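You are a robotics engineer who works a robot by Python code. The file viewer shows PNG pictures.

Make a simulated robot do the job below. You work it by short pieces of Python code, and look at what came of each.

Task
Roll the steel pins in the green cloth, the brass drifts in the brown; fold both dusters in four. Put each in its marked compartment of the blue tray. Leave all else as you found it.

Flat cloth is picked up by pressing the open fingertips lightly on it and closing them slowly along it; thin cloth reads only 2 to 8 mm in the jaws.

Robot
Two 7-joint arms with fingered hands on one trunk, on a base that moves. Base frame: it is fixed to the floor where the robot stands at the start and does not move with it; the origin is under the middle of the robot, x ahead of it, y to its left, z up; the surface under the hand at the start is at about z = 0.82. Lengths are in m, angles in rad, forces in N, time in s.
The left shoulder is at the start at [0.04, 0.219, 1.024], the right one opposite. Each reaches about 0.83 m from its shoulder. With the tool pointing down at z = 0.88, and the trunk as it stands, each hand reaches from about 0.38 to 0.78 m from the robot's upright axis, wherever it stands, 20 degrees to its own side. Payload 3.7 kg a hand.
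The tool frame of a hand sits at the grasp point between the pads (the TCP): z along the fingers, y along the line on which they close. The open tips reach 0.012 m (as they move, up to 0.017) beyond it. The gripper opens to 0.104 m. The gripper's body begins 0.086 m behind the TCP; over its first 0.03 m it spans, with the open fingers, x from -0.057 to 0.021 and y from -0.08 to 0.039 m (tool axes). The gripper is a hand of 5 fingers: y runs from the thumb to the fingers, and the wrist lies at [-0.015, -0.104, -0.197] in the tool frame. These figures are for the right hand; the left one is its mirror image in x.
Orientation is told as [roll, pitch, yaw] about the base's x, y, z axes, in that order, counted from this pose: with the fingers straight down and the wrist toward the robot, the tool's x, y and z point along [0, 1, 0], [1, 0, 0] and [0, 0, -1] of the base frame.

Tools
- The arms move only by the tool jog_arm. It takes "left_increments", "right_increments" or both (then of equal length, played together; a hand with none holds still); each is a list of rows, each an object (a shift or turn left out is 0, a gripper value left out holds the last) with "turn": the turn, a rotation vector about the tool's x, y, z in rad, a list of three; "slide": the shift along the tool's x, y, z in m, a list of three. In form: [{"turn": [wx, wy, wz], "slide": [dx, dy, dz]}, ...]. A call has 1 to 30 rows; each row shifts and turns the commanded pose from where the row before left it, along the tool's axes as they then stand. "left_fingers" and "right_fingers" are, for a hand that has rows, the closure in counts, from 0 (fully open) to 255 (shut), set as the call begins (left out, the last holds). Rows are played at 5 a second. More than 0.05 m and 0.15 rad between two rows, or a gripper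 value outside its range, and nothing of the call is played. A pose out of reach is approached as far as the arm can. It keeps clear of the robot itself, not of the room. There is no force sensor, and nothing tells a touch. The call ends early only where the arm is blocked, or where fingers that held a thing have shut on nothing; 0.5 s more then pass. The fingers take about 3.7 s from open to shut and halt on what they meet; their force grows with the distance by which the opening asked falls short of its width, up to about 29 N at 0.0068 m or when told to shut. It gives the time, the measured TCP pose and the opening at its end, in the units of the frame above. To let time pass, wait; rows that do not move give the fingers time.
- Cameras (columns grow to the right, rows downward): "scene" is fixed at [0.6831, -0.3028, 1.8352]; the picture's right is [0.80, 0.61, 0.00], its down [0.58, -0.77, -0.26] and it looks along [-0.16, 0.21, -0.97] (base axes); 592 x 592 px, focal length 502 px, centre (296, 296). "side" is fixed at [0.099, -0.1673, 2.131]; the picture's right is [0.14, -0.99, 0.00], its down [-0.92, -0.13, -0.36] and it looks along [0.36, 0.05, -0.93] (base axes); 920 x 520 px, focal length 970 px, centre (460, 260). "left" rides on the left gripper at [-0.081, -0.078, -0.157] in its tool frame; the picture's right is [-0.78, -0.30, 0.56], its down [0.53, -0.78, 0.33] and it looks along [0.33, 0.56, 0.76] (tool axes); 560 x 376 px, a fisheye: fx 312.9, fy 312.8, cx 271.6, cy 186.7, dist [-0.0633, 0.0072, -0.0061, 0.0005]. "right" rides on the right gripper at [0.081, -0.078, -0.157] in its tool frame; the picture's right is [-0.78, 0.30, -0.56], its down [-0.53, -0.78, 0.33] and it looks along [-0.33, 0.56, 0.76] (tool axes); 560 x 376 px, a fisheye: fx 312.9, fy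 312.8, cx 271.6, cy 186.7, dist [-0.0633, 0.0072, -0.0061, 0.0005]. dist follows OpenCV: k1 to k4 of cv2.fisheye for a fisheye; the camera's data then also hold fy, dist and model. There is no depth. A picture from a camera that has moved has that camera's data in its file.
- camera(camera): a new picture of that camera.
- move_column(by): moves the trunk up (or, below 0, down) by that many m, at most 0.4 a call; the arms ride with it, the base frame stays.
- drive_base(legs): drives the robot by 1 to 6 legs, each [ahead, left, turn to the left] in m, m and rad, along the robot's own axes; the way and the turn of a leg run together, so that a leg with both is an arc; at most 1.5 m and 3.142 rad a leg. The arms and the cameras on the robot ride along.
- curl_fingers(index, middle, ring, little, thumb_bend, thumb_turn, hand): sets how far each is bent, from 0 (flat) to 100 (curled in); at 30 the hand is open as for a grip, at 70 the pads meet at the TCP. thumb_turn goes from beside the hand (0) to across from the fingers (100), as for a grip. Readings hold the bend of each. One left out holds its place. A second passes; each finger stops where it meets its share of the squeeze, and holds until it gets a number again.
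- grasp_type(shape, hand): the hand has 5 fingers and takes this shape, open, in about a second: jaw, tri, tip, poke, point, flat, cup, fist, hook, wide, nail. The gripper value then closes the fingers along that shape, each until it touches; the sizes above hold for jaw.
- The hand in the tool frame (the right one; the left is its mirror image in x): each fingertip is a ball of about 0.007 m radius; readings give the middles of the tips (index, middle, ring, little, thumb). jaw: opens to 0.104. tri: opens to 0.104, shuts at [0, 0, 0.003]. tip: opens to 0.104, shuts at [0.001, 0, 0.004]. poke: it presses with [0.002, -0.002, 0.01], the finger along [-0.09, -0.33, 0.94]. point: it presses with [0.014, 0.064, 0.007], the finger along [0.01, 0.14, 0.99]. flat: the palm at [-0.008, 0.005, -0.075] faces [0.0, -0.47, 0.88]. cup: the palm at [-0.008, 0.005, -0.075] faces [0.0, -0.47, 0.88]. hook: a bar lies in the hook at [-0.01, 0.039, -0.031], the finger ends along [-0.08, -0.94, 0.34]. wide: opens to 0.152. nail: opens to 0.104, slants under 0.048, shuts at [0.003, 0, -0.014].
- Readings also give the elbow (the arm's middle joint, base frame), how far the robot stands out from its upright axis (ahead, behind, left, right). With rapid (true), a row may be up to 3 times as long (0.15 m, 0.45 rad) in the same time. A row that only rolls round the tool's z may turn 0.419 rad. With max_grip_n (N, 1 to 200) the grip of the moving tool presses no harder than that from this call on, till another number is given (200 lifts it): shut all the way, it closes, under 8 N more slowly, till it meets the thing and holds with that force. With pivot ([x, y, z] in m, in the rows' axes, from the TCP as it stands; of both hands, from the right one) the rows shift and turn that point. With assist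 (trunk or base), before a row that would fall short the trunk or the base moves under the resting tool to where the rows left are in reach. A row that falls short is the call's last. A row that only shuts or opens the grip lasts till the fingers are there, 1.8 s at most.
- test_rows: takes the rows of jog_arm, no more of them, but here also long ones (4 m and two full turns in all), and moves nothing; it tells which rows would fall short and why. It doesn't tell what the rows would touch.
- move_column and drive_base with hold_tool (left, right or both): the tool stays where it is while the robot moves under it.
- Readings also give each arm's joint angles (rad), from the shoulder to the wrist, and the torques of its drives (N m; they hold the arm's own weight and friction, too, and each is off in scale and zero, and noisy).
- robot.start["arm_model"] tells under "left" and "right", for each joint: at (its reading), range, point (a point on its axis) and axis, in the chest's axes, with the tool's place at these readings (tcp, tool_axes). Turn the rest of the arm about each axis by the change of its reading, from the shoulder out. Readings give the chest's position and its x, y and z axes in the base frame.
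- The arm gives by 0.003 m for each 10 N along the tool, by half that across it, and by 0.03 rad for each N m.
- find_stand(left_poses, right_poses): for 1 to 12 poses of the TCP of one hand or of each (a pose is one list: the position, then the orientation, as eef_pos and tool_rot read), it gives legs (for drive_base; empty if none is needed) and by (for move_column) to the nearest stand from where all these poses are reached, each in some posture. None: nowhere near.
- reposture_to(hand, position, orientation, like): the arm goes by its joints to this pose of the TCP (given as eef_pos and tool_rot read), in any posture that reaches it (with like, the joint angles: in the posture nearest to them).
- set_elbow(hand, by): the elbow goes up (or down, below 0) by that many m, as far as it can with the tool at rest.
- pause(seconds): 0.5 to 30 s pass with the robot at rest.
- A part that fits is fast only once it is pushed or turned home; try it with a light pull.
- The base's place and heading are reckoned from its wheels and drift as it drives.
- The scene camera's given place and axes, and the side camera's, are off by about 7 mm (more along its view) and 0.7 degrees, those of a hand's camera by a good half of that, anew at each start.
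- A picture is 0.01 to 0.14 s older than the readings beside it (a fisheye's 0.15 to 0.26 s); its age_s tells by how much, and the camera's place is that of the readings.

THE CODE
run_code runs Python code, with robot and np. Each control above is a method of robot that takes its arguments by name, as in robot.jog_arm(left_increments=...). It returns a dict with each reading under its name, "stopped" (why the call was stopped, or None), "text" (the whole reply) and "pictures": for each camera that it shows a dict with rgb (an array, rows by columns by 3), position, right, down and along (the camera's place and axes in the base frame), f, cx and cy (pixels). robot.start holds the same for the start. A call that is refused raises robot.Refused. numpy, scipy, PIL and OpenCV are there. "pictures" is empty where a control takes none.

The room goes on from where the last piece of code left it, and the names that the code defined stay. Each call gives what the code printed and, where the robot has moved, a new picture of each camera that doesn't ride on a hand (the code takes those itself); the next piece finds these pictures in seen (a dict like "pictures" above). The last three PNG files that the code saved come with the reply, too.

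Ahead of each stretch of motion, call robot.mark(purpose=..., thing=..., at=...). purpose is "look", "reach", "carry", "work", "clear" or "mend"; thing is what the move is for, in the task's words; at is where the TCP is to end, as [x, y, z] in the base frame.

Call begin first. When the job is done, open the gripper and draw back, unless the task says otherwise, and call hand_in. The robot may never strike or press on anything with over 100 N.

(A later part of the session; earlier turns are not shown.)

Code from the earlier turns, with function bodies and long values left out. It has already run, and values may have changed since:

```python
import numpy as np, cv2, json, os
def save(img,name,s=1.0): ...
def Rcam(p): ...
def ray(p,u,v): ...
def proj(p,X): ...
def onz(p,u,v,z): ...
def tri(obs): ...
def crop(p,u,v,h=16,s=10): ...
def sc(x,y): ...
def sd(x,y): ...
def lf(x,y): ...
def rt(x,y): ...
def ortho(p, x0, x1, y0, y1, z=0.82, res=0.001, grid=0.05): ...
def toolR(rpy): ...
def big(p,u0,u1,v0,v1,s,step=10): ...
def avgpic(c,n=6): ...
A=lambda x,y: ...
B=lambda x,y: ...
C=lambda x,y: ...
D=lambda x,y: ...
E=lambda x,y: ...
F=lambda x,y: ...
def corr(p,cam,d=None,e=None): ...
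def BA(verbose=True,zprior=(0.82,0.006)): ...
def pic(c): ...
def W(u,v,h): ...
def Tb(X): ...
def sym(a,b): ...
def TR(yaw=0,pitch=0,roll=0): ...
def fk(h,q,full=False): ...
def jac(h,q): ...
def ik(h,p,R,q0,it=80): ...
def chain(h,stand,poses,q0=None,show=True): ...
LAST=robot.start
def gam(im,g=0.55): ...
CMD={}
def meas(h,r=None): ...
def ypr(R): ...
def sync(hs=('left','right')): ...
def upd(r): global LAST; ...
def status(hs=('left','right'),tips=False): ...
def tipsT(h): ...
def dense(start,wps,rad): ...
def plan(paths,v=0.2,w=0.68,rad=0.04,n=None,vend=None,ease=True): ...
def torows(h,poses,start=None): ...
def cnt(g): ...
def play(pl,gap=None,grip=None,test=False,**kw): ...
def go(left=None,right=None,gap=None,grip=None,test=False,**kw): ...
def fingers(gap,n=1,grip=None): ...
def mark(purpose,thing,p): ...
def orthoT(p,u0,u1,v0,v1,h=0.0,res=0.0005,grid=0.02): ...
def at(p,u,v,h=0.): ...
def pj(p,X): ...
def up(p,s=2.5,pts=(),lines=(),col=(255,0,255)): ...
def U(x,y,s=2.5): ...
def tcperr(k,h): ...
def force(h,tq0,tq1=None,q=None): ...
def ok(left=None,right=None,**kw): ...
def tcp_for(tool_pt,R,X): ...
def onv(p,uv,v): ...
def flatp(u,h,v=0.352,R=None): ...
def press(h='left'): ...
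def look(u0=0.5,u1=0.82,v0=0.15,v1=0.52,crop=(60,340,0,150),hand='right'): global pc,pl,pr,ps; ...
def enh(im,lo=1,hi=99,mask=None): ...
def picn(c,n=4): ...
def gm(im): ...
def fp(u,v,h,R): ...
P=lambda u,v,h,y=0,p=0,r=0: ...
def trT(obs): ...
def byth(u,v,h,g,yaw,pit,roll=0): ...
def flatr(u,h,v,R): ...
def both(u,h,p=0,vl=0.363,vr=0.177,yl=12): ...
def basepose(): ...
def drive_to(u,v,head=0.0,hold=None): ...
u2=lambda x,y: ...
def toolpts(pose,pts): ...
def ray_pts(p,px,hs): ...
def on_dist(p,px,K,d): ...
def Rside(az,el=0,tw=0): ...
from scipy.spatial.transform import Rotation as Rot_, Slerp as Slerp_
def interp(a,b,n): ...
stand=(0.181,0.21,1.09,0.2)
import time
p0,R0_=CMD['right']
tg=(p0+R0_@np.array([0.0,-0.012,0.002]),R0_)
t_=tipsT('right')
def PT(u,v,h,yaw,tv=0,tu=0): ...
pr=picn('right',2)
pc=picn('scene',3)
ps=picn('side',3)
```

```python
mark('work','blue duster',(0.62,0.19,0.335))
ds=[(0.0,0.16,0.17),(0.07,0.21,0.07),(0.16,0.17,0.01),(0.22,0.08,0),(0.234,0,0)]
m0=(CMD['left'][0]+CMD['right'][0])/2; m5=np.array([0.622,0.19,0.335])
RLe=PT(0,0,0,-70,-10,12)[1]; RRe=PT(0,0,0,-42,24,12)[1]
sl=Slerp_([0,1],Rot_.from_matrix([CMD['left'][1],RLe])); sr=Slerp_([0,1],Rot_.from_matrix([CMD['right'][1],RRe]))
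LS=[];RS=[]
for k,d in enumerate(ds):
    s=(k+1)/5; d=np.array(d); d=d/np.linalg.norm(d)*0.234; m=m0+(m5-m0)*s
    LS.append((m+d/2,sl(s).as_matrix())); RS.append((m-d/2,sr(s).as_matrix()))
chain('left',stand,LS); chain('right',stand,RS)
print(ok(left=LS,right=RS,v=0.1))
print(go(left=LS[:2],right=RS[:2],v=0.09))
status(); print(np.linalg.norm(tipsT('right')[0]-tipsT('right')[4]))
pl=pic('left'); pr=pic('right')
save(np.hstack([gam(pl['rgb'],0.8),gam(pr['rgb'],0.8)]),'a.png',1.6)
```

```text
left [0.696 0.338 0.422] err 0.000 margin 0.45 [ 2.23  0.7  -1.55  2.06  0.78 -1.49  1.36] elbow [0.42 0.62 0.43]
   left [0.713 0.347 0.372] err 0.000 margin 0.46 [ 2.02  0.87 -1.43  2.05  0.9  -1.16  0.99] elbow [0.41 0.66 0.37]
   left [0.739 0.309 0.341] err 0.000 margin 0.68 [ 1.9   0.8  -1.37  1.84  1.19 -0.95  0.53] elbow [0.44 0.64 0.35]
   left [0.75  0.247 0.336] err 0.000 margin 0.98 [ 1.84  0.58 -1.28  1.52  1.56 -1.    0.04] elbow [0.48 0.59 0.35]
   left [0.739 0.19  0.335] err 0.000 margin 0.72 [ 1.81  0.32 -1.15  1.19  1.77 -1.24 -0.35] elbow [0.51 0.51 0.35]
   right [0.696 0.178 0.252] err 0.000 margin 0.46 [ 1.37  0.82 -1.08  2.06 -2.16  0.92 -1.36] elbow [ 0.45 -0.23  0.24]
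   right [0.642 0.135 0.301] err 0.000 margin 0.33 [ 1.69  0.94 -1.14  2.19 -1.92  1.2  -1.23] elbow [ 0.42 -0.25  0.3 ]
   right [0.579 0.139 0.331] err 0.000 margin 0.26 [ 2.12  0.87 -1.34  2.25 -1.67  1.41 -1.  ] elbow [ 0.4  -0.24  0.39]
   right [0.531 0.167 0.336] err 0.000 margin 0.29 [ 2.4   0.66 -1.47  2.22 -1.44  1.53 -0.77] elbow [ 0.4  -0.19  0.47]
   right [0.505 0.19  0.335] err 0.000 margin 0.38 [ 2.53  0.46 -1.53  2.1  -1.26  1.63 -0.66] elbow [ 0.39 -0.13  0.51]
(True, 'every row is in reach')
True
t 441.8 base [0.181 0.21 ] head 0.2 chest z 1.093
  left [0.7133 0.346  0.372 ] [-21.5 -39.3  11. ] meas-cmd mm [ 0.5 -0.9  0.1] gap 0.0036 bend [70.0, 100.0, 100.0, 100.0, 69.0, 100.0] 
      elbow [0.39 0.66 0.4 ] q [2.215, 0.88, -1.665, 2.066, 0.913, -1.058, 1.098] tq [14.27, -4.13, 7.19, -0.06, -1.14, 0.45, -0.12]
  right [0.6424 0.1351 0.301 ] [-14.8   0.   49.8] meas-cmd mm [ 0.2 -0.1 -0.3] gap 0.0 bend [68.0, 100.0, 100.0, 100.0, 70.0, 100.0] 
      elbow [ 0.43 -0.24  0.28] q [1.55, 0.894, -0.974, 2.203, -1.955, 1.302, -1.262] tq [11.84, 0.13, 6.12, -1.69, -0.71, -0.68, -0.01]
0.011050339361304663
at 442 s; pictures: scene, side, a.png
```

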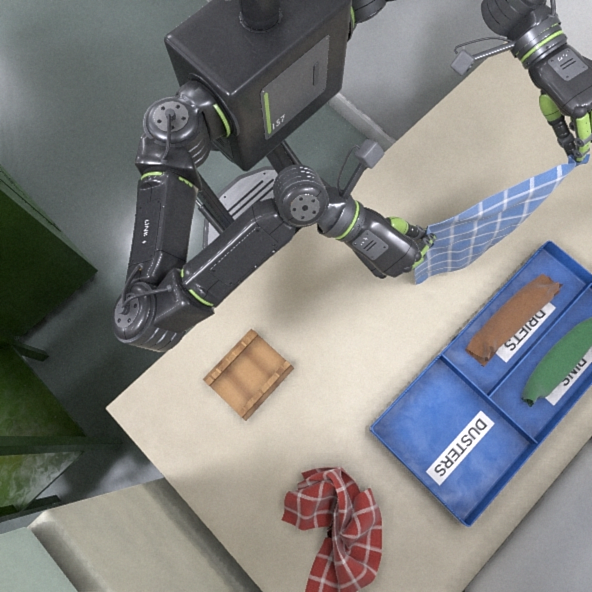

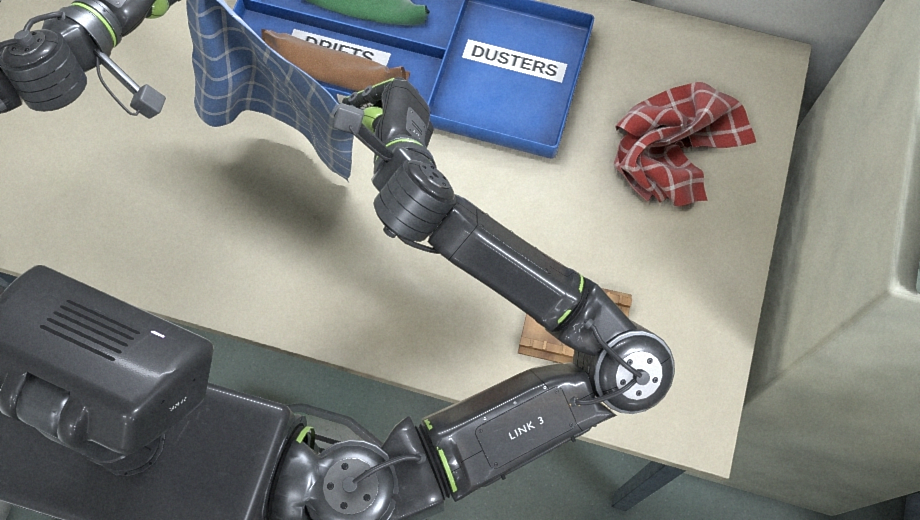

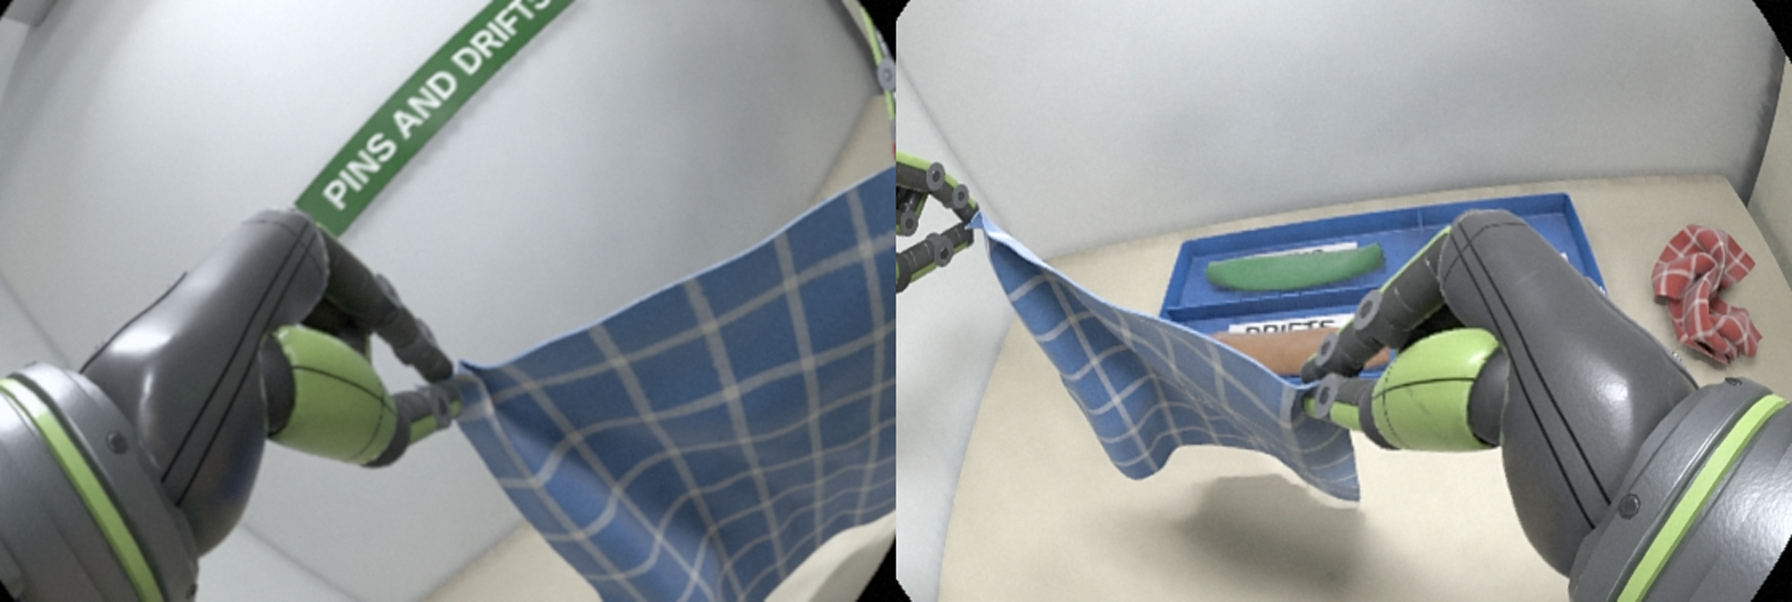

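```python
LS2=[LS[2],(LS[3][0]+np.array([0.002,0,-0.008]),LS[3][1]),(np.array([0.742,0.19,0.315]),LS[4][1])]
RS2=[RS[2],(RS[3][0]+np.array([-0.002,0,-0.008]),RS[3][1]),(np.array([0.501,0.19,0.315]),RS[4][1])]
print(go(left=LS2,right=RS2,v=0.10))
time.sleep(2.5)
status()
pl=pic('left'); pr=pic('right'); pc=picn('scene',2)
save(np.hstack([gam(pl['rgb'],0.8),gam(pr['rgb'],0.8)]),'a.png',1.6)
save(big(pc,310,560,90,320,4,10),'b.png')
```

```text
True
t 447.5 base [0.181 0.21 ] head 0.2 chest z 1.093
  left [0.7428 0.1893 0.3145] [-72.2 -13.5   8.2] meas-cmd mm [ 0.8 -0.7 -0.5] gap 0.0036 bend [70.0, 100.0, 100.0, 100.0, 69.0, 100.0] 
      elbow [0.5  0.53 0.39] q [1.953, 0.387, -1.492, 1.248, 2.028, -1.012, -0.403] tq [22.41, -1.08, 7.09, 1.96, -0.23, 1.29, -0.1]
  right [0.5017 0.1889 0.3148] [-38.1   6.3  25.9] meas-cmd mm [ 0.7 -1.1 -0.2] gap 0.0 bend [68.0, 100.0, 100.0, 100.0, 70.0, 100.0] 
      elbow [ 0.44 -0.12  0.48] q [2.311, 0.429, -1.332, 2.18, -1.36, 1.803, -0.536] tq [9.45, 0.25, 4.58, -4.32, -0.61, 0.29, 0.0]
at 450 s; pictures: scene, side, a.png, b.png
```

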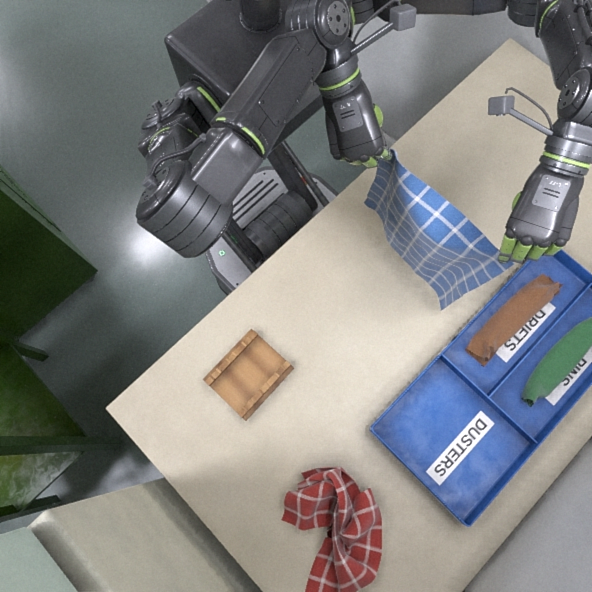

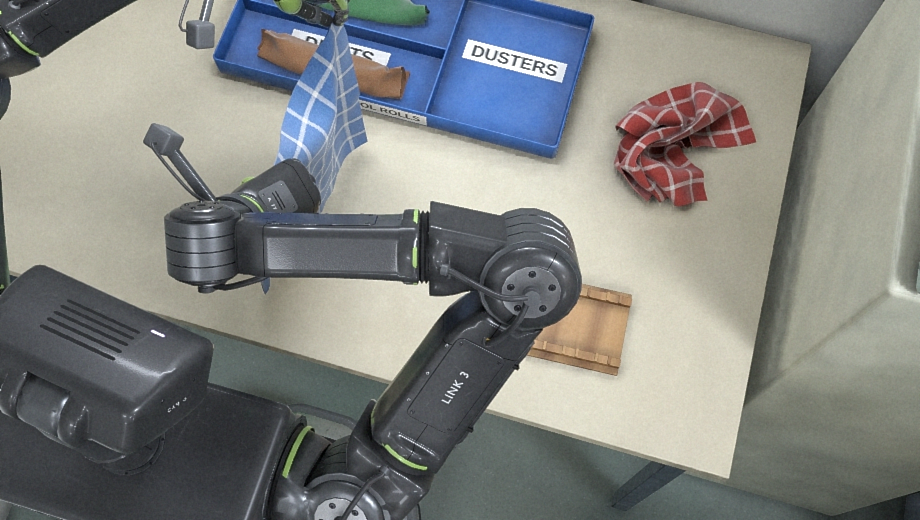

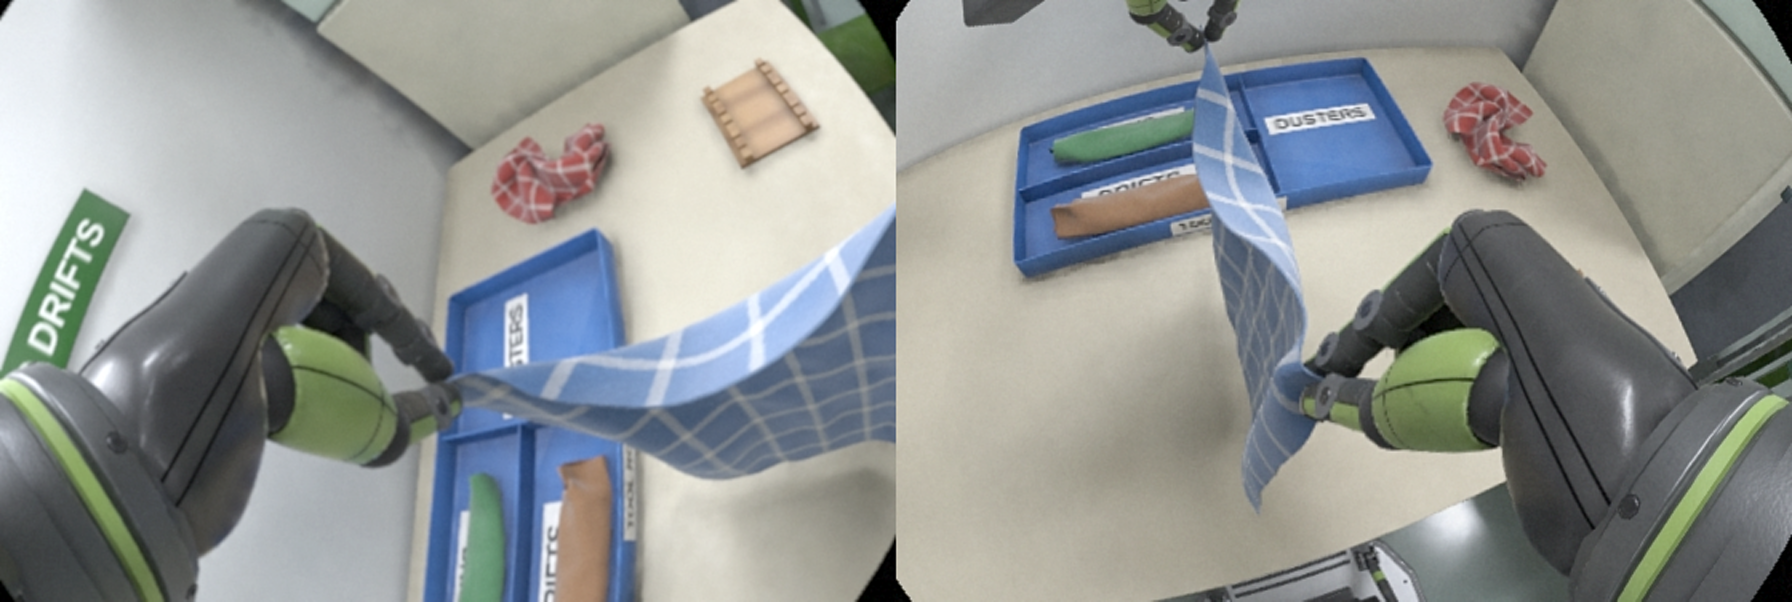

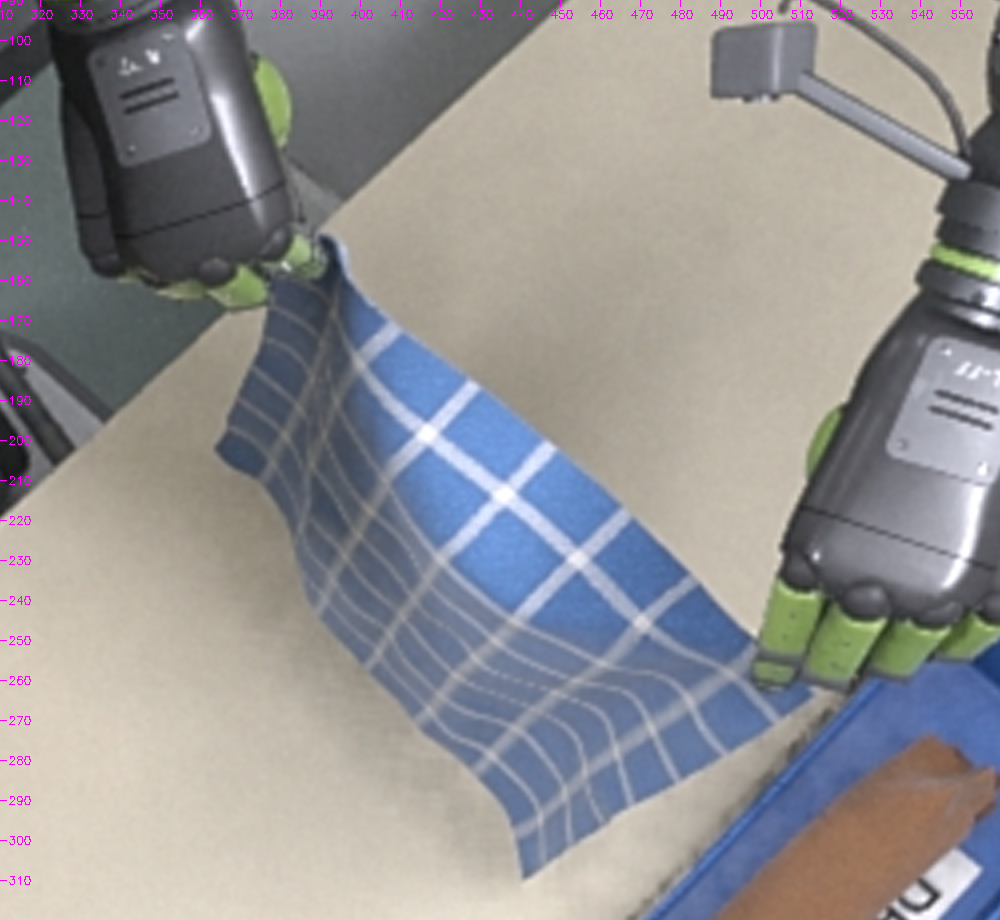

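```python
ps=picn('side',2); pr=picn('right',2); pl=picn('left',2)
save(big(pr,160,290,10,330,3,10),'a.png')
save(big(pl,260,560,110,320,4,10),'b.png')
save(big(ps,250,390,0,220,5,10),'c.png')
```

```text
at 450 s; pictures: a.png, b.png, c.png
```

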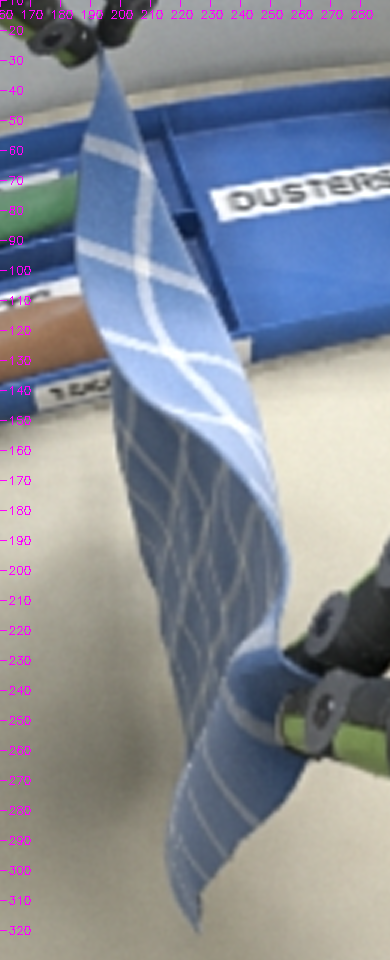

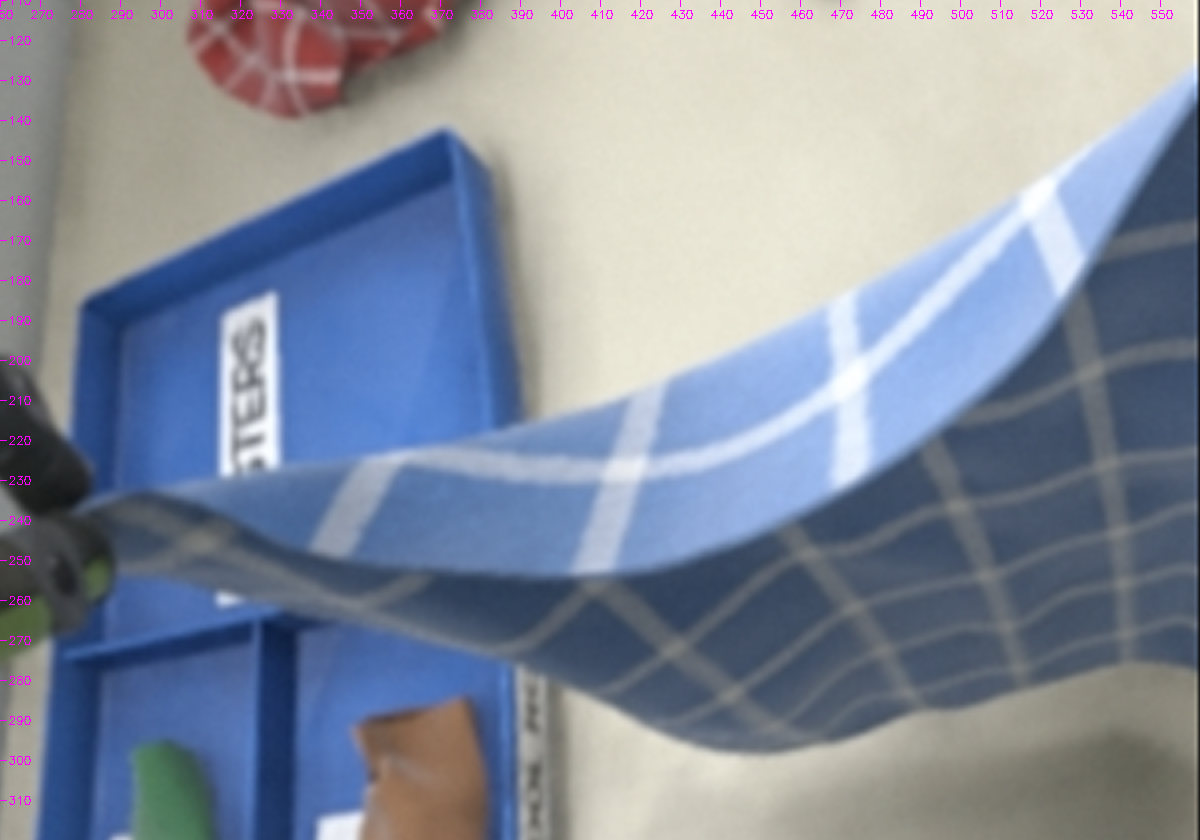

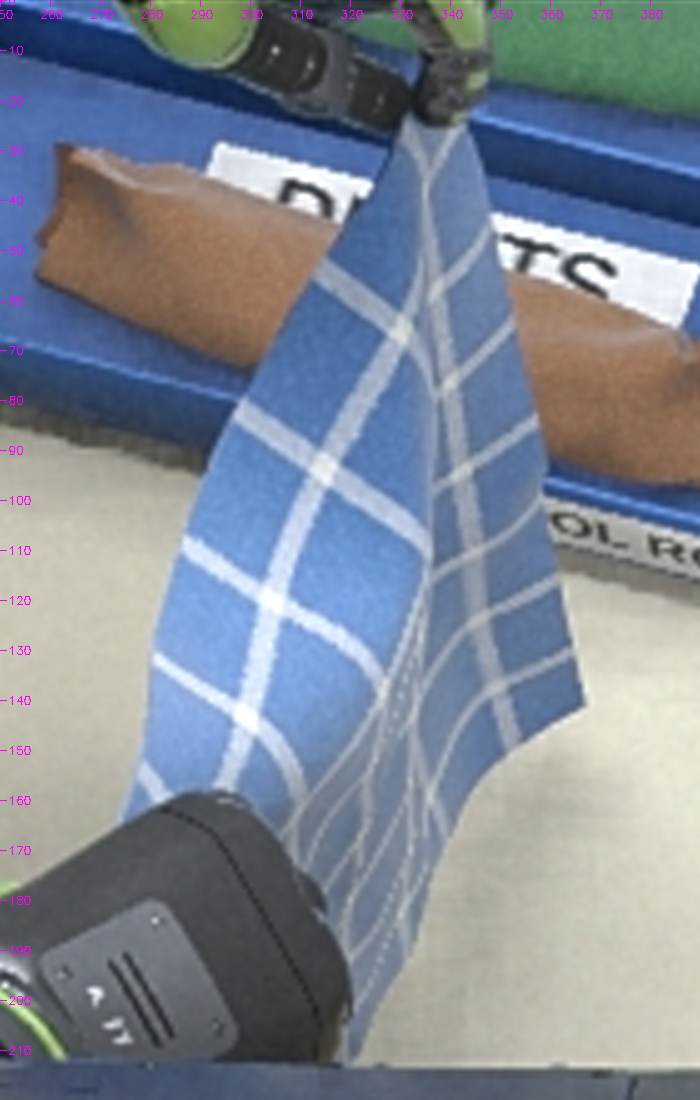

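```python
E_={'t2':((482.5,235),(313.5,53.5),(342,248)),'t3':((466.5,218),(297.5,82),(408,253.5)),'t4':((448,202),(287,108.5),(473,230)),'t5':((428.5,186),(281,132),(528,181))}
Xs=[]
for k,(a,b,c) in E_.items():
    X=trT([(pc,a),(ps,b),(pl,c)]); Xs.append(X); print(k,X)
print(np.linalg.norm(np.diff(Xs,axis=0),axis=1))
print('far bottom',trT([(pc,(441,310)),(ps,(367,141))]))
print('near bottom',trT([(pc,(363.5,203)),(pr,(226.5,321))]))
print('far edge stripes',[trT([(pc,a),(ps,b)]) for a,b in (((452,301),(364,130.5)),((460.5,296),(361.5,115.5)),((469,291),(358.5,100)),((479.5,285.5),(357,84)),((491.5,278),(353,64.5)),((504,270.5),(348.5,46)))])
print(meas('left')[0],meas('right')[0])
```

```text
t2 [0.6998 0.1989 0.2979]
t3 [0.6635 0.2085 0.2867]
t4 [0.6251 0.2077 0.2877]
t5 [0.5881 0.1996 0.2997]
[0.0392 0.0384 0.0397]
far bottom [0.7391 0.171  0.0139]
near bottom [0.4673 0.2297 0.0244]
far edge stripes [array([0.7392, 0.178 , 0.0527]), array([0.7427, 0.18  , 0.0916]), array([0.746 , 0.182 , 0.1289]), array([0.7501, 0.1832, 0.1673]), array([0.7534, 0.1857, 0.2111]), array([0.7569, 0.1894, 0.2491])]
[0.7428 0.1893 0.3145] [0.5017 0.1889 0.3148]
at 450 s; pictures: none, as the robot has not moved
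```

```python
mark('work','blue duster',(0.622,0.40,0.12))
def pair1(v,h,yl,tvl,tul,yr,tvr,tur,ul=0.7445,ur=0.499):
    return PT(ul,v,h,yl,tvl,tul),PT(ur,v,h-0.006,yr,tvr,tur)
seq=[pair1(0.20,0.293,-71,-9,11,-44,24,11),pair1(0.26,0.255,-73,-6,9,-47,24,9),pair1(0.335,0.19,-75,-2,5,-50,23,5),pair1(0.405,0.125,-77,2,0,-52,22,0)]
L=[s[0] for s in seq]; Rr=[s[1] for s in seq]
chain('left',stand,L); chain('right',stand,Rr)
g,t=ok(left=L,right=Rr,v=0.09); print(g)
```

```text
left [0.744 0.2   0.293] err 0.000 margin 0.78 [ 1.79  0.38 -1.27  1.24  1.83 -1.15 -0.39] elbow [0.51 0.53 0.34]
   left [0.744 0.26  0.255] err 0.000 margin 0.75 [ 1.68  0.49 -1.18  1.3   1.8  -1.26 -0.49] elbow [0.5  0.56 0.31]
   left [0.744 0.335 0.19 ] err 0.000 margin 0.67 [ 1.56  0.61 -1.18  1.31  1.82 -1.34 -0.64] elbow [0.49 0.6  0.28]
   left [0.744 0.405 0.125] err 0.000 margin 0.60 [ 1.48  0.69 -1.22  1.21  1.85 -1.41 -0.84] elbow [0.47 0.62 0.26]
   right [0.499 0.2   0.287] err 0.000 margin 0.32 [ 2.47  0.41 -1.56  2.2  -1.3   1.58 -0.5 ] elbow [ 0.41 -0.11  0.51]
   right [0.499 0.26  0.249] err 0.000 margin 0.43 [ 2.42  0.17 -1.61  2.08 -1.31  1.52 -0.36] elbow [ 0.43 -0.04  0.51]
   right [0.499 0.335 0.184] err 0.000 margin 0.29 [ 2.29 -0.11 -1.69  1.87 -1.34  1.47 -0.26] elbow [0.46 0.05 0.48]
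   right [0.499 0.405 0.119] err 0.000 margin 0.05 [ 2.06 -0.35 -1.71  1.58 -1.43  1.53 -0.27] elbow [0.48 0.12 0.4 ]
True
at 450 s; pictures: scene, side
```

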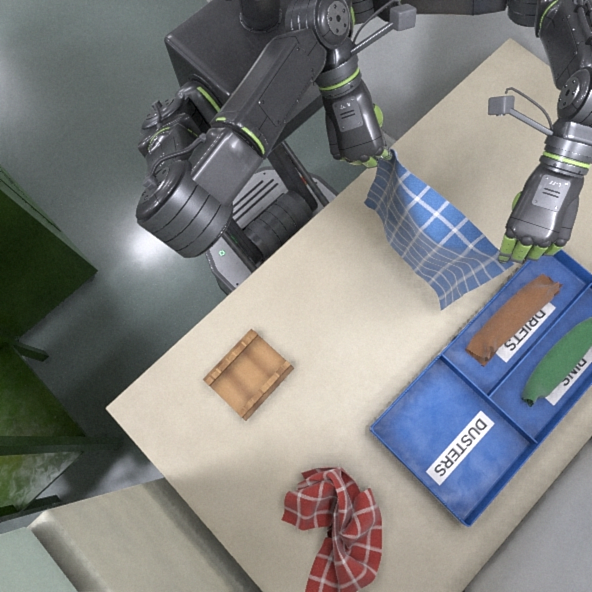

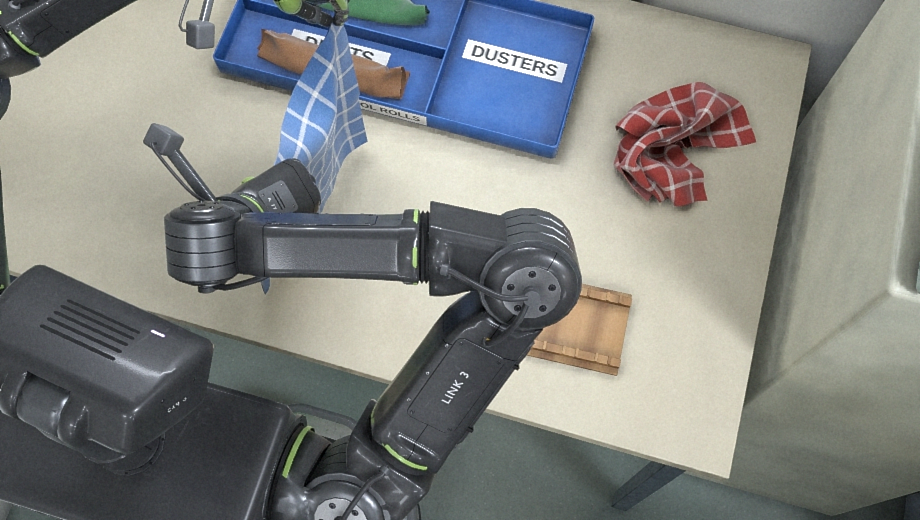

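```python
seq=[pair1(0.20,0.293,-71,-9,11,-43,24,11),pair1(0.26,0.255,-73,-6,9,-45,24,9),pair1(0.33,0.19,-75,-2,5,-46,24,5),pair1(0.395,0.125,-77,2,0,-47,24,0)]
L=[s[0] for s in seq]; Rr=[s[1] for s in seq]
g,t=ok(left=L,right=Rr,v=0.09); print(g)
if g:
    print(go(left=L,right=Rr,v=0.09))
    status()
    pl=pic('left'); pr=pic('right'); pc=picn('scene',2); ps=picn('side',2)
    save(np.hstack([gam(pl['rgb'],0.8),gam(pr['rgb'],0.8)]),'a.png',1.6)
    save(np.hstack([orthoT(p,0.44,0.81,0.14,0.46,h=0.002,res=0.0006) for p in (pc,ps,pl)]),'b.png')
```

```text
True
True
t 454.4 base [0.181 0.21 ] head 0.2 chest z 1.091
  left [0.7449 0.3958 0.1251] [-77.1   2.    0.4] meas-cmd mm [0.4 0.8 0.1] gap 0.0036 bend [70.0, 100.0, 100.0, 100.0, 69.0, 100.0] 
      elbow [0.47 0.62 0.3 ] q [1.681, 0.703, -1.574, 1.236, 2.079, -1.244, -0.874] tq [22.78, -1.82, 7.0, 2.62, 0.05, 0.69, -0.06]
  right [0.4996 0.3959 0.1186] [-44.1  17.2  17. ] meas-cmd mm [ 0.6  0.9 -0.4] gap 0.0 bend [68.0, 100.0, 100.0, 100.0, 70.0, 100.0] 
      elbow [0.5  0.1  0.38] q [1.937, -0.274, -1.628, 1.71, -1.606, 1.609, -0.258] tq [12.18, 3.85, 6.2, -1.96, -0.42, 0.3, 0.02]
at 455 s; pictures: scene, side, a.png, b.png
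```

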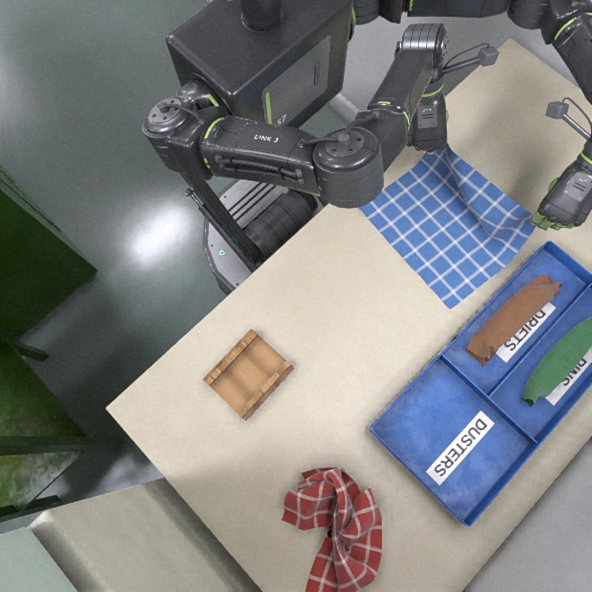

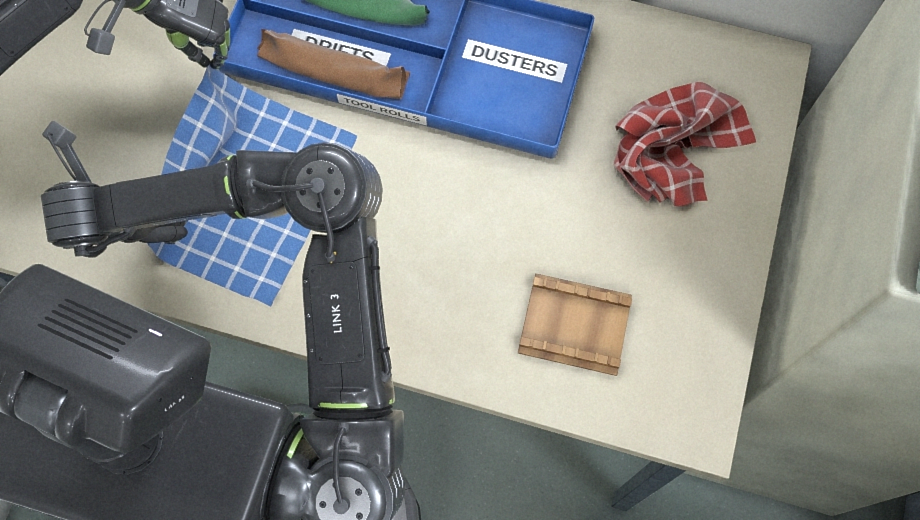

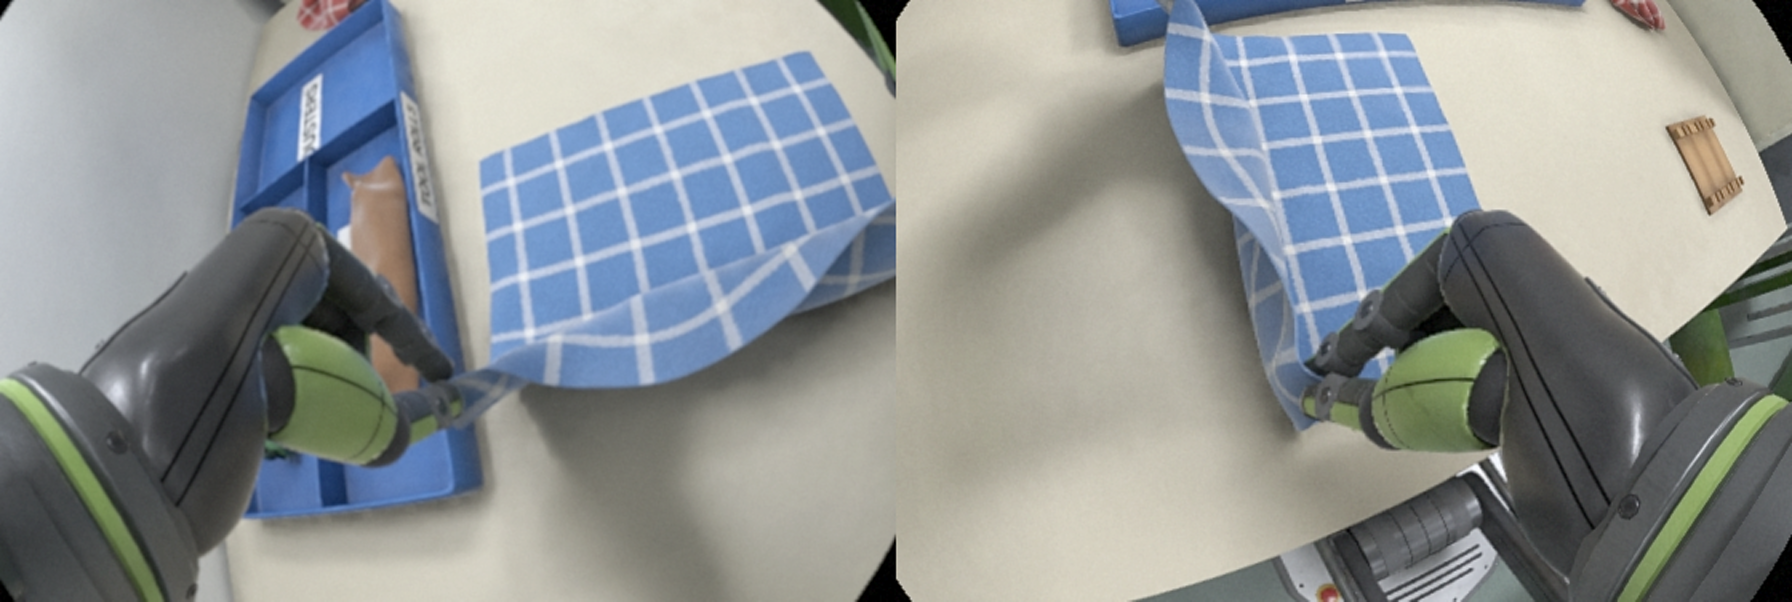

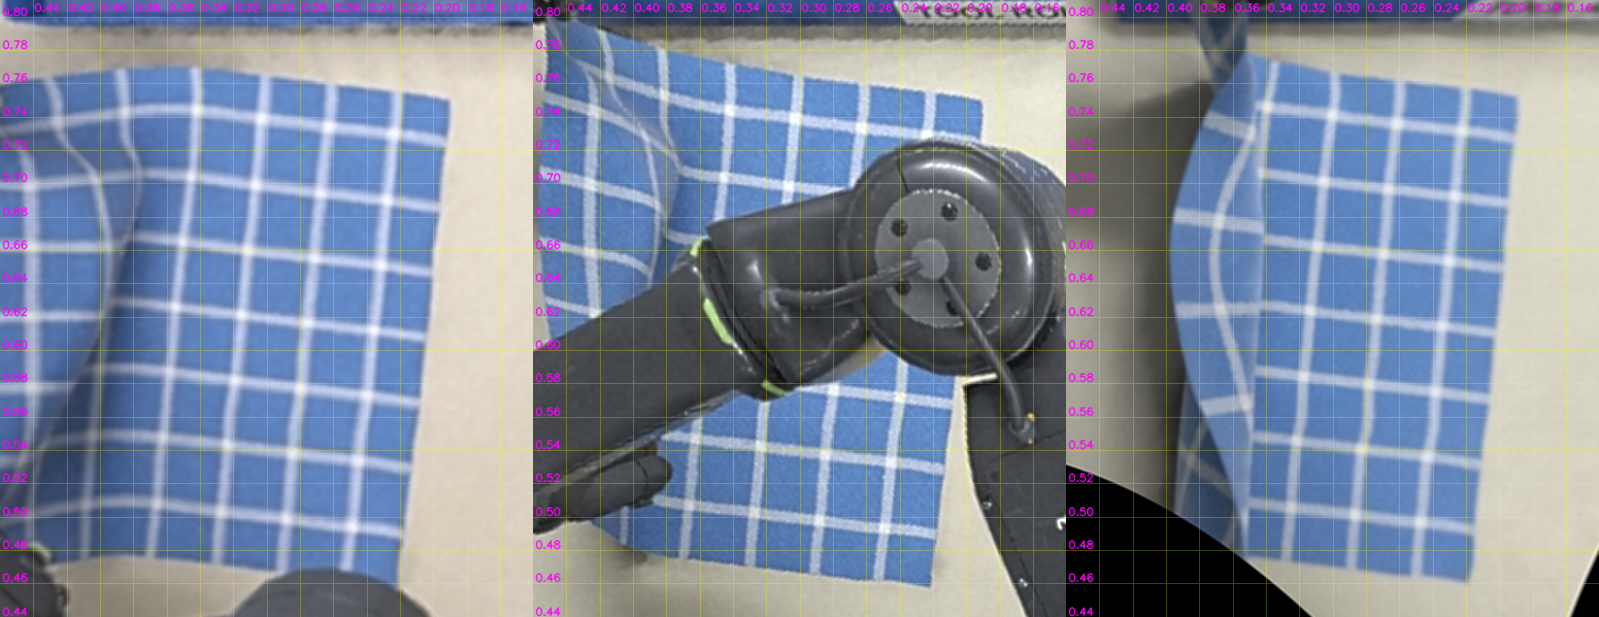

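```python
mark('work','blue duster',(0.602,0.22,0.02))
def fold_pose(s,h,Lc,Rc,dvec,ol,orr,dh=-0.001):
    """s: way short of the bottom edge, along dvec"""
    return PT(*(np.array(Lc)+s*np.array(dvec)),h,*ol),PT(*(np.array(Rc)+s*np.array(dvec)),h+dh,*orr)
dv=(0.106,0.994); Lc=(0.7255,0.1926); Rc=(0.4765,0.2275)
seq=[fold_pose(0.150,0.148,Lc,Rc,dv,(-77,3,2),(-47,24,2),-0.006),fold_pose(0.085,0.108,Lc,Rc,dv,(-76,6,3),(-46,25,2),-0.004),fold_pose(0.042,0.062,Lc,Rc,dv,(-74,9,3),(-45,26,1)),fold_pose(0.028,0.043,Lc,Rc,dv,(-73,10,3),(-45,26,0))]
fin=fold_pose(0.008,0.02,Lc,Rc,dv,(-72,12,3),(-45,27,0))
L=[s[0] for s in seq]; Rr=[s[1] for s in seq]
chain('left',stand,L+[fin[0]]); chain('right',stand,Rr+[fin[1]])
g,t=ok(left=L+[fin[0]],right=Rr+[fin[1]],v=0.09); print(g)
```

```text
left [0.741 0.342 0.148] err 0.000 margin 0.71 [ 1.61  0.61 -1.36  1.28  1.88 -1.3  -0.7 ] elbow [0.49 0.6  0.28]
   left [0.735 0.277 0.108] err 0.000 margin 0.78 [ 1.53  0.49 -1.36  1.35  1.69 -1.23 -0.52] elbow [0.51 0.56 0.26]
   left [0.73  0.234 0.062] err 0.000 margin 0.78 [ 1.46  0.38 -1.39  1.35  1.54 -1.18 -0.38] elbow [0.52 0.53 0.24]
   left [0.728 0.22  0.043] err 0.000 margin 0.74 [ 1.42  0.34 -1.39  1.34  1.47 -1.17 -0.34] elbow [0.52 0.52 0.23]
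   left [0.726 0.201 0.02 ] err 0.000 margin 0.67 [ 1.39  0.27 -1.41  1.31  1.39 -1.16 -0.28] elbow [0.52 0.5  0.22]
   right [0.492 0.377 0.142] err 0.000 margin 0.17 [ 2.15 -0.24 -1.7   1.78 -1.45  1.47 -0.24] elbow [0.47 0.09 0.44]
   right [0.486 0.312 0.104] err 0.000 margin 0.32 [ 2.1  -0.08 -1.77  2.08 -1.59  1.41 -0.1 ] elbow [0.49 0.04 0.43]
   right [0.481 0.269 0.061] err 0.000 margin 0.27 [ 1.98  0.02 -1.86  2.24 -1.77  1.4  -0.01] elbow [0.51 0.   0.39]
   right [0.479 0.255 0.042] err 0.000 margin 0.24 [ 1.92  0.06 -1.9   2.28 -1.84  1.41 -0.  ] elbow [ 0.52 -0.01  0.37]
   right [0.477 0.235 0.019] err 0.000 margin 0.17 [ 1.83  0.12 -1.95  2.34 -1.97  1.43  0.03] elbow [ 0.53 -0.03  0.35]
True
at 455 s; pictures: scene, side
```

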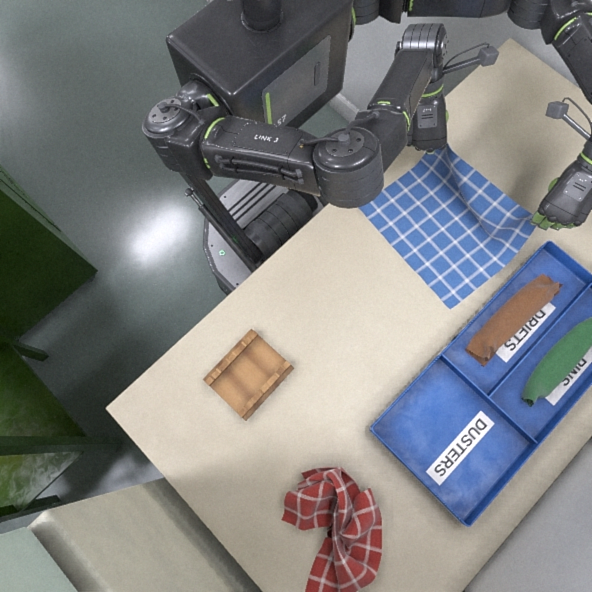

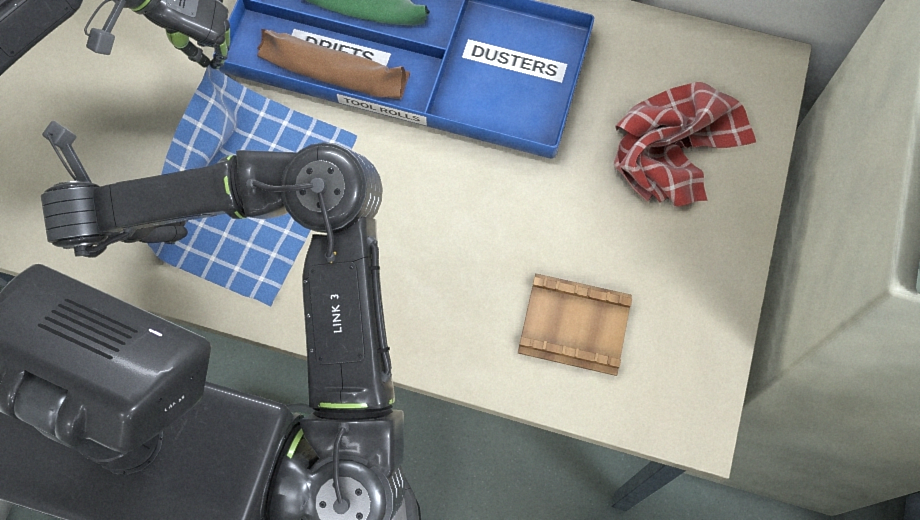

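```python
print(go(left=L,right=Rr,v=0.08,vend=0.04))
status()
def lookf(u0=0.44,u1=0.81,v0=0.14,v1=0.42,h=0.002,cams=('pc','ps','pl')):
    global pl,pr,pc,ps
    pl=pic('left'); pr=pic('right'); pc=picn('scene',2); ps=picn('side',2)
    save(np.hstack([gam(pl['rgb'],0.8),gam(pr['rgb'],0.8)]),'a.png',1.6)
    save(np.hstack([orthoT(globals()[p],u0,u1,v0,v1,h=h,res=0.00055) for p in cams]),'b.png')
lookf()
```

```text
True
t 457.9 base [0.181 0.21 ] head 0.2 chest z 1.093
  left [0.7294 0.2196 0.043 ] [-72.5   8.7   5.8] meas-cmd mm [ 1.  -0.8  0. ] gap 0.0036 bend [70.0, 100.0, 100.0, 100.0, 69.0, 100.0] 
      elbow [0.52 0.52 0.3 ] q [1.662, 0.34, -1.773, 1.353, 1.756, -0.923, -0.34] tq [23.16, -0.35, 6.91, 1.66, -0.27, 0.97, -0.07]
  right [0.4799 0.2552 0.0411] [-41.9  18.1  19.2] meas-cmd mm [ 0.4 -0.1 -0.9] gap 0.0 bend [68.0, 100.0, 100.0, 100.0, 70.0, 100.0] 
      elbow [ 0.53 -0.02  0.33] q [1.765, 0.098, -1.805, 2.288, -1.908, 1.571, -0.031] tq [12.19, 0.49, 5.88, -0.66, -0.31, 0.46, 0.03]
at 458 s; pictures: scene, side, a.png, b.png
```

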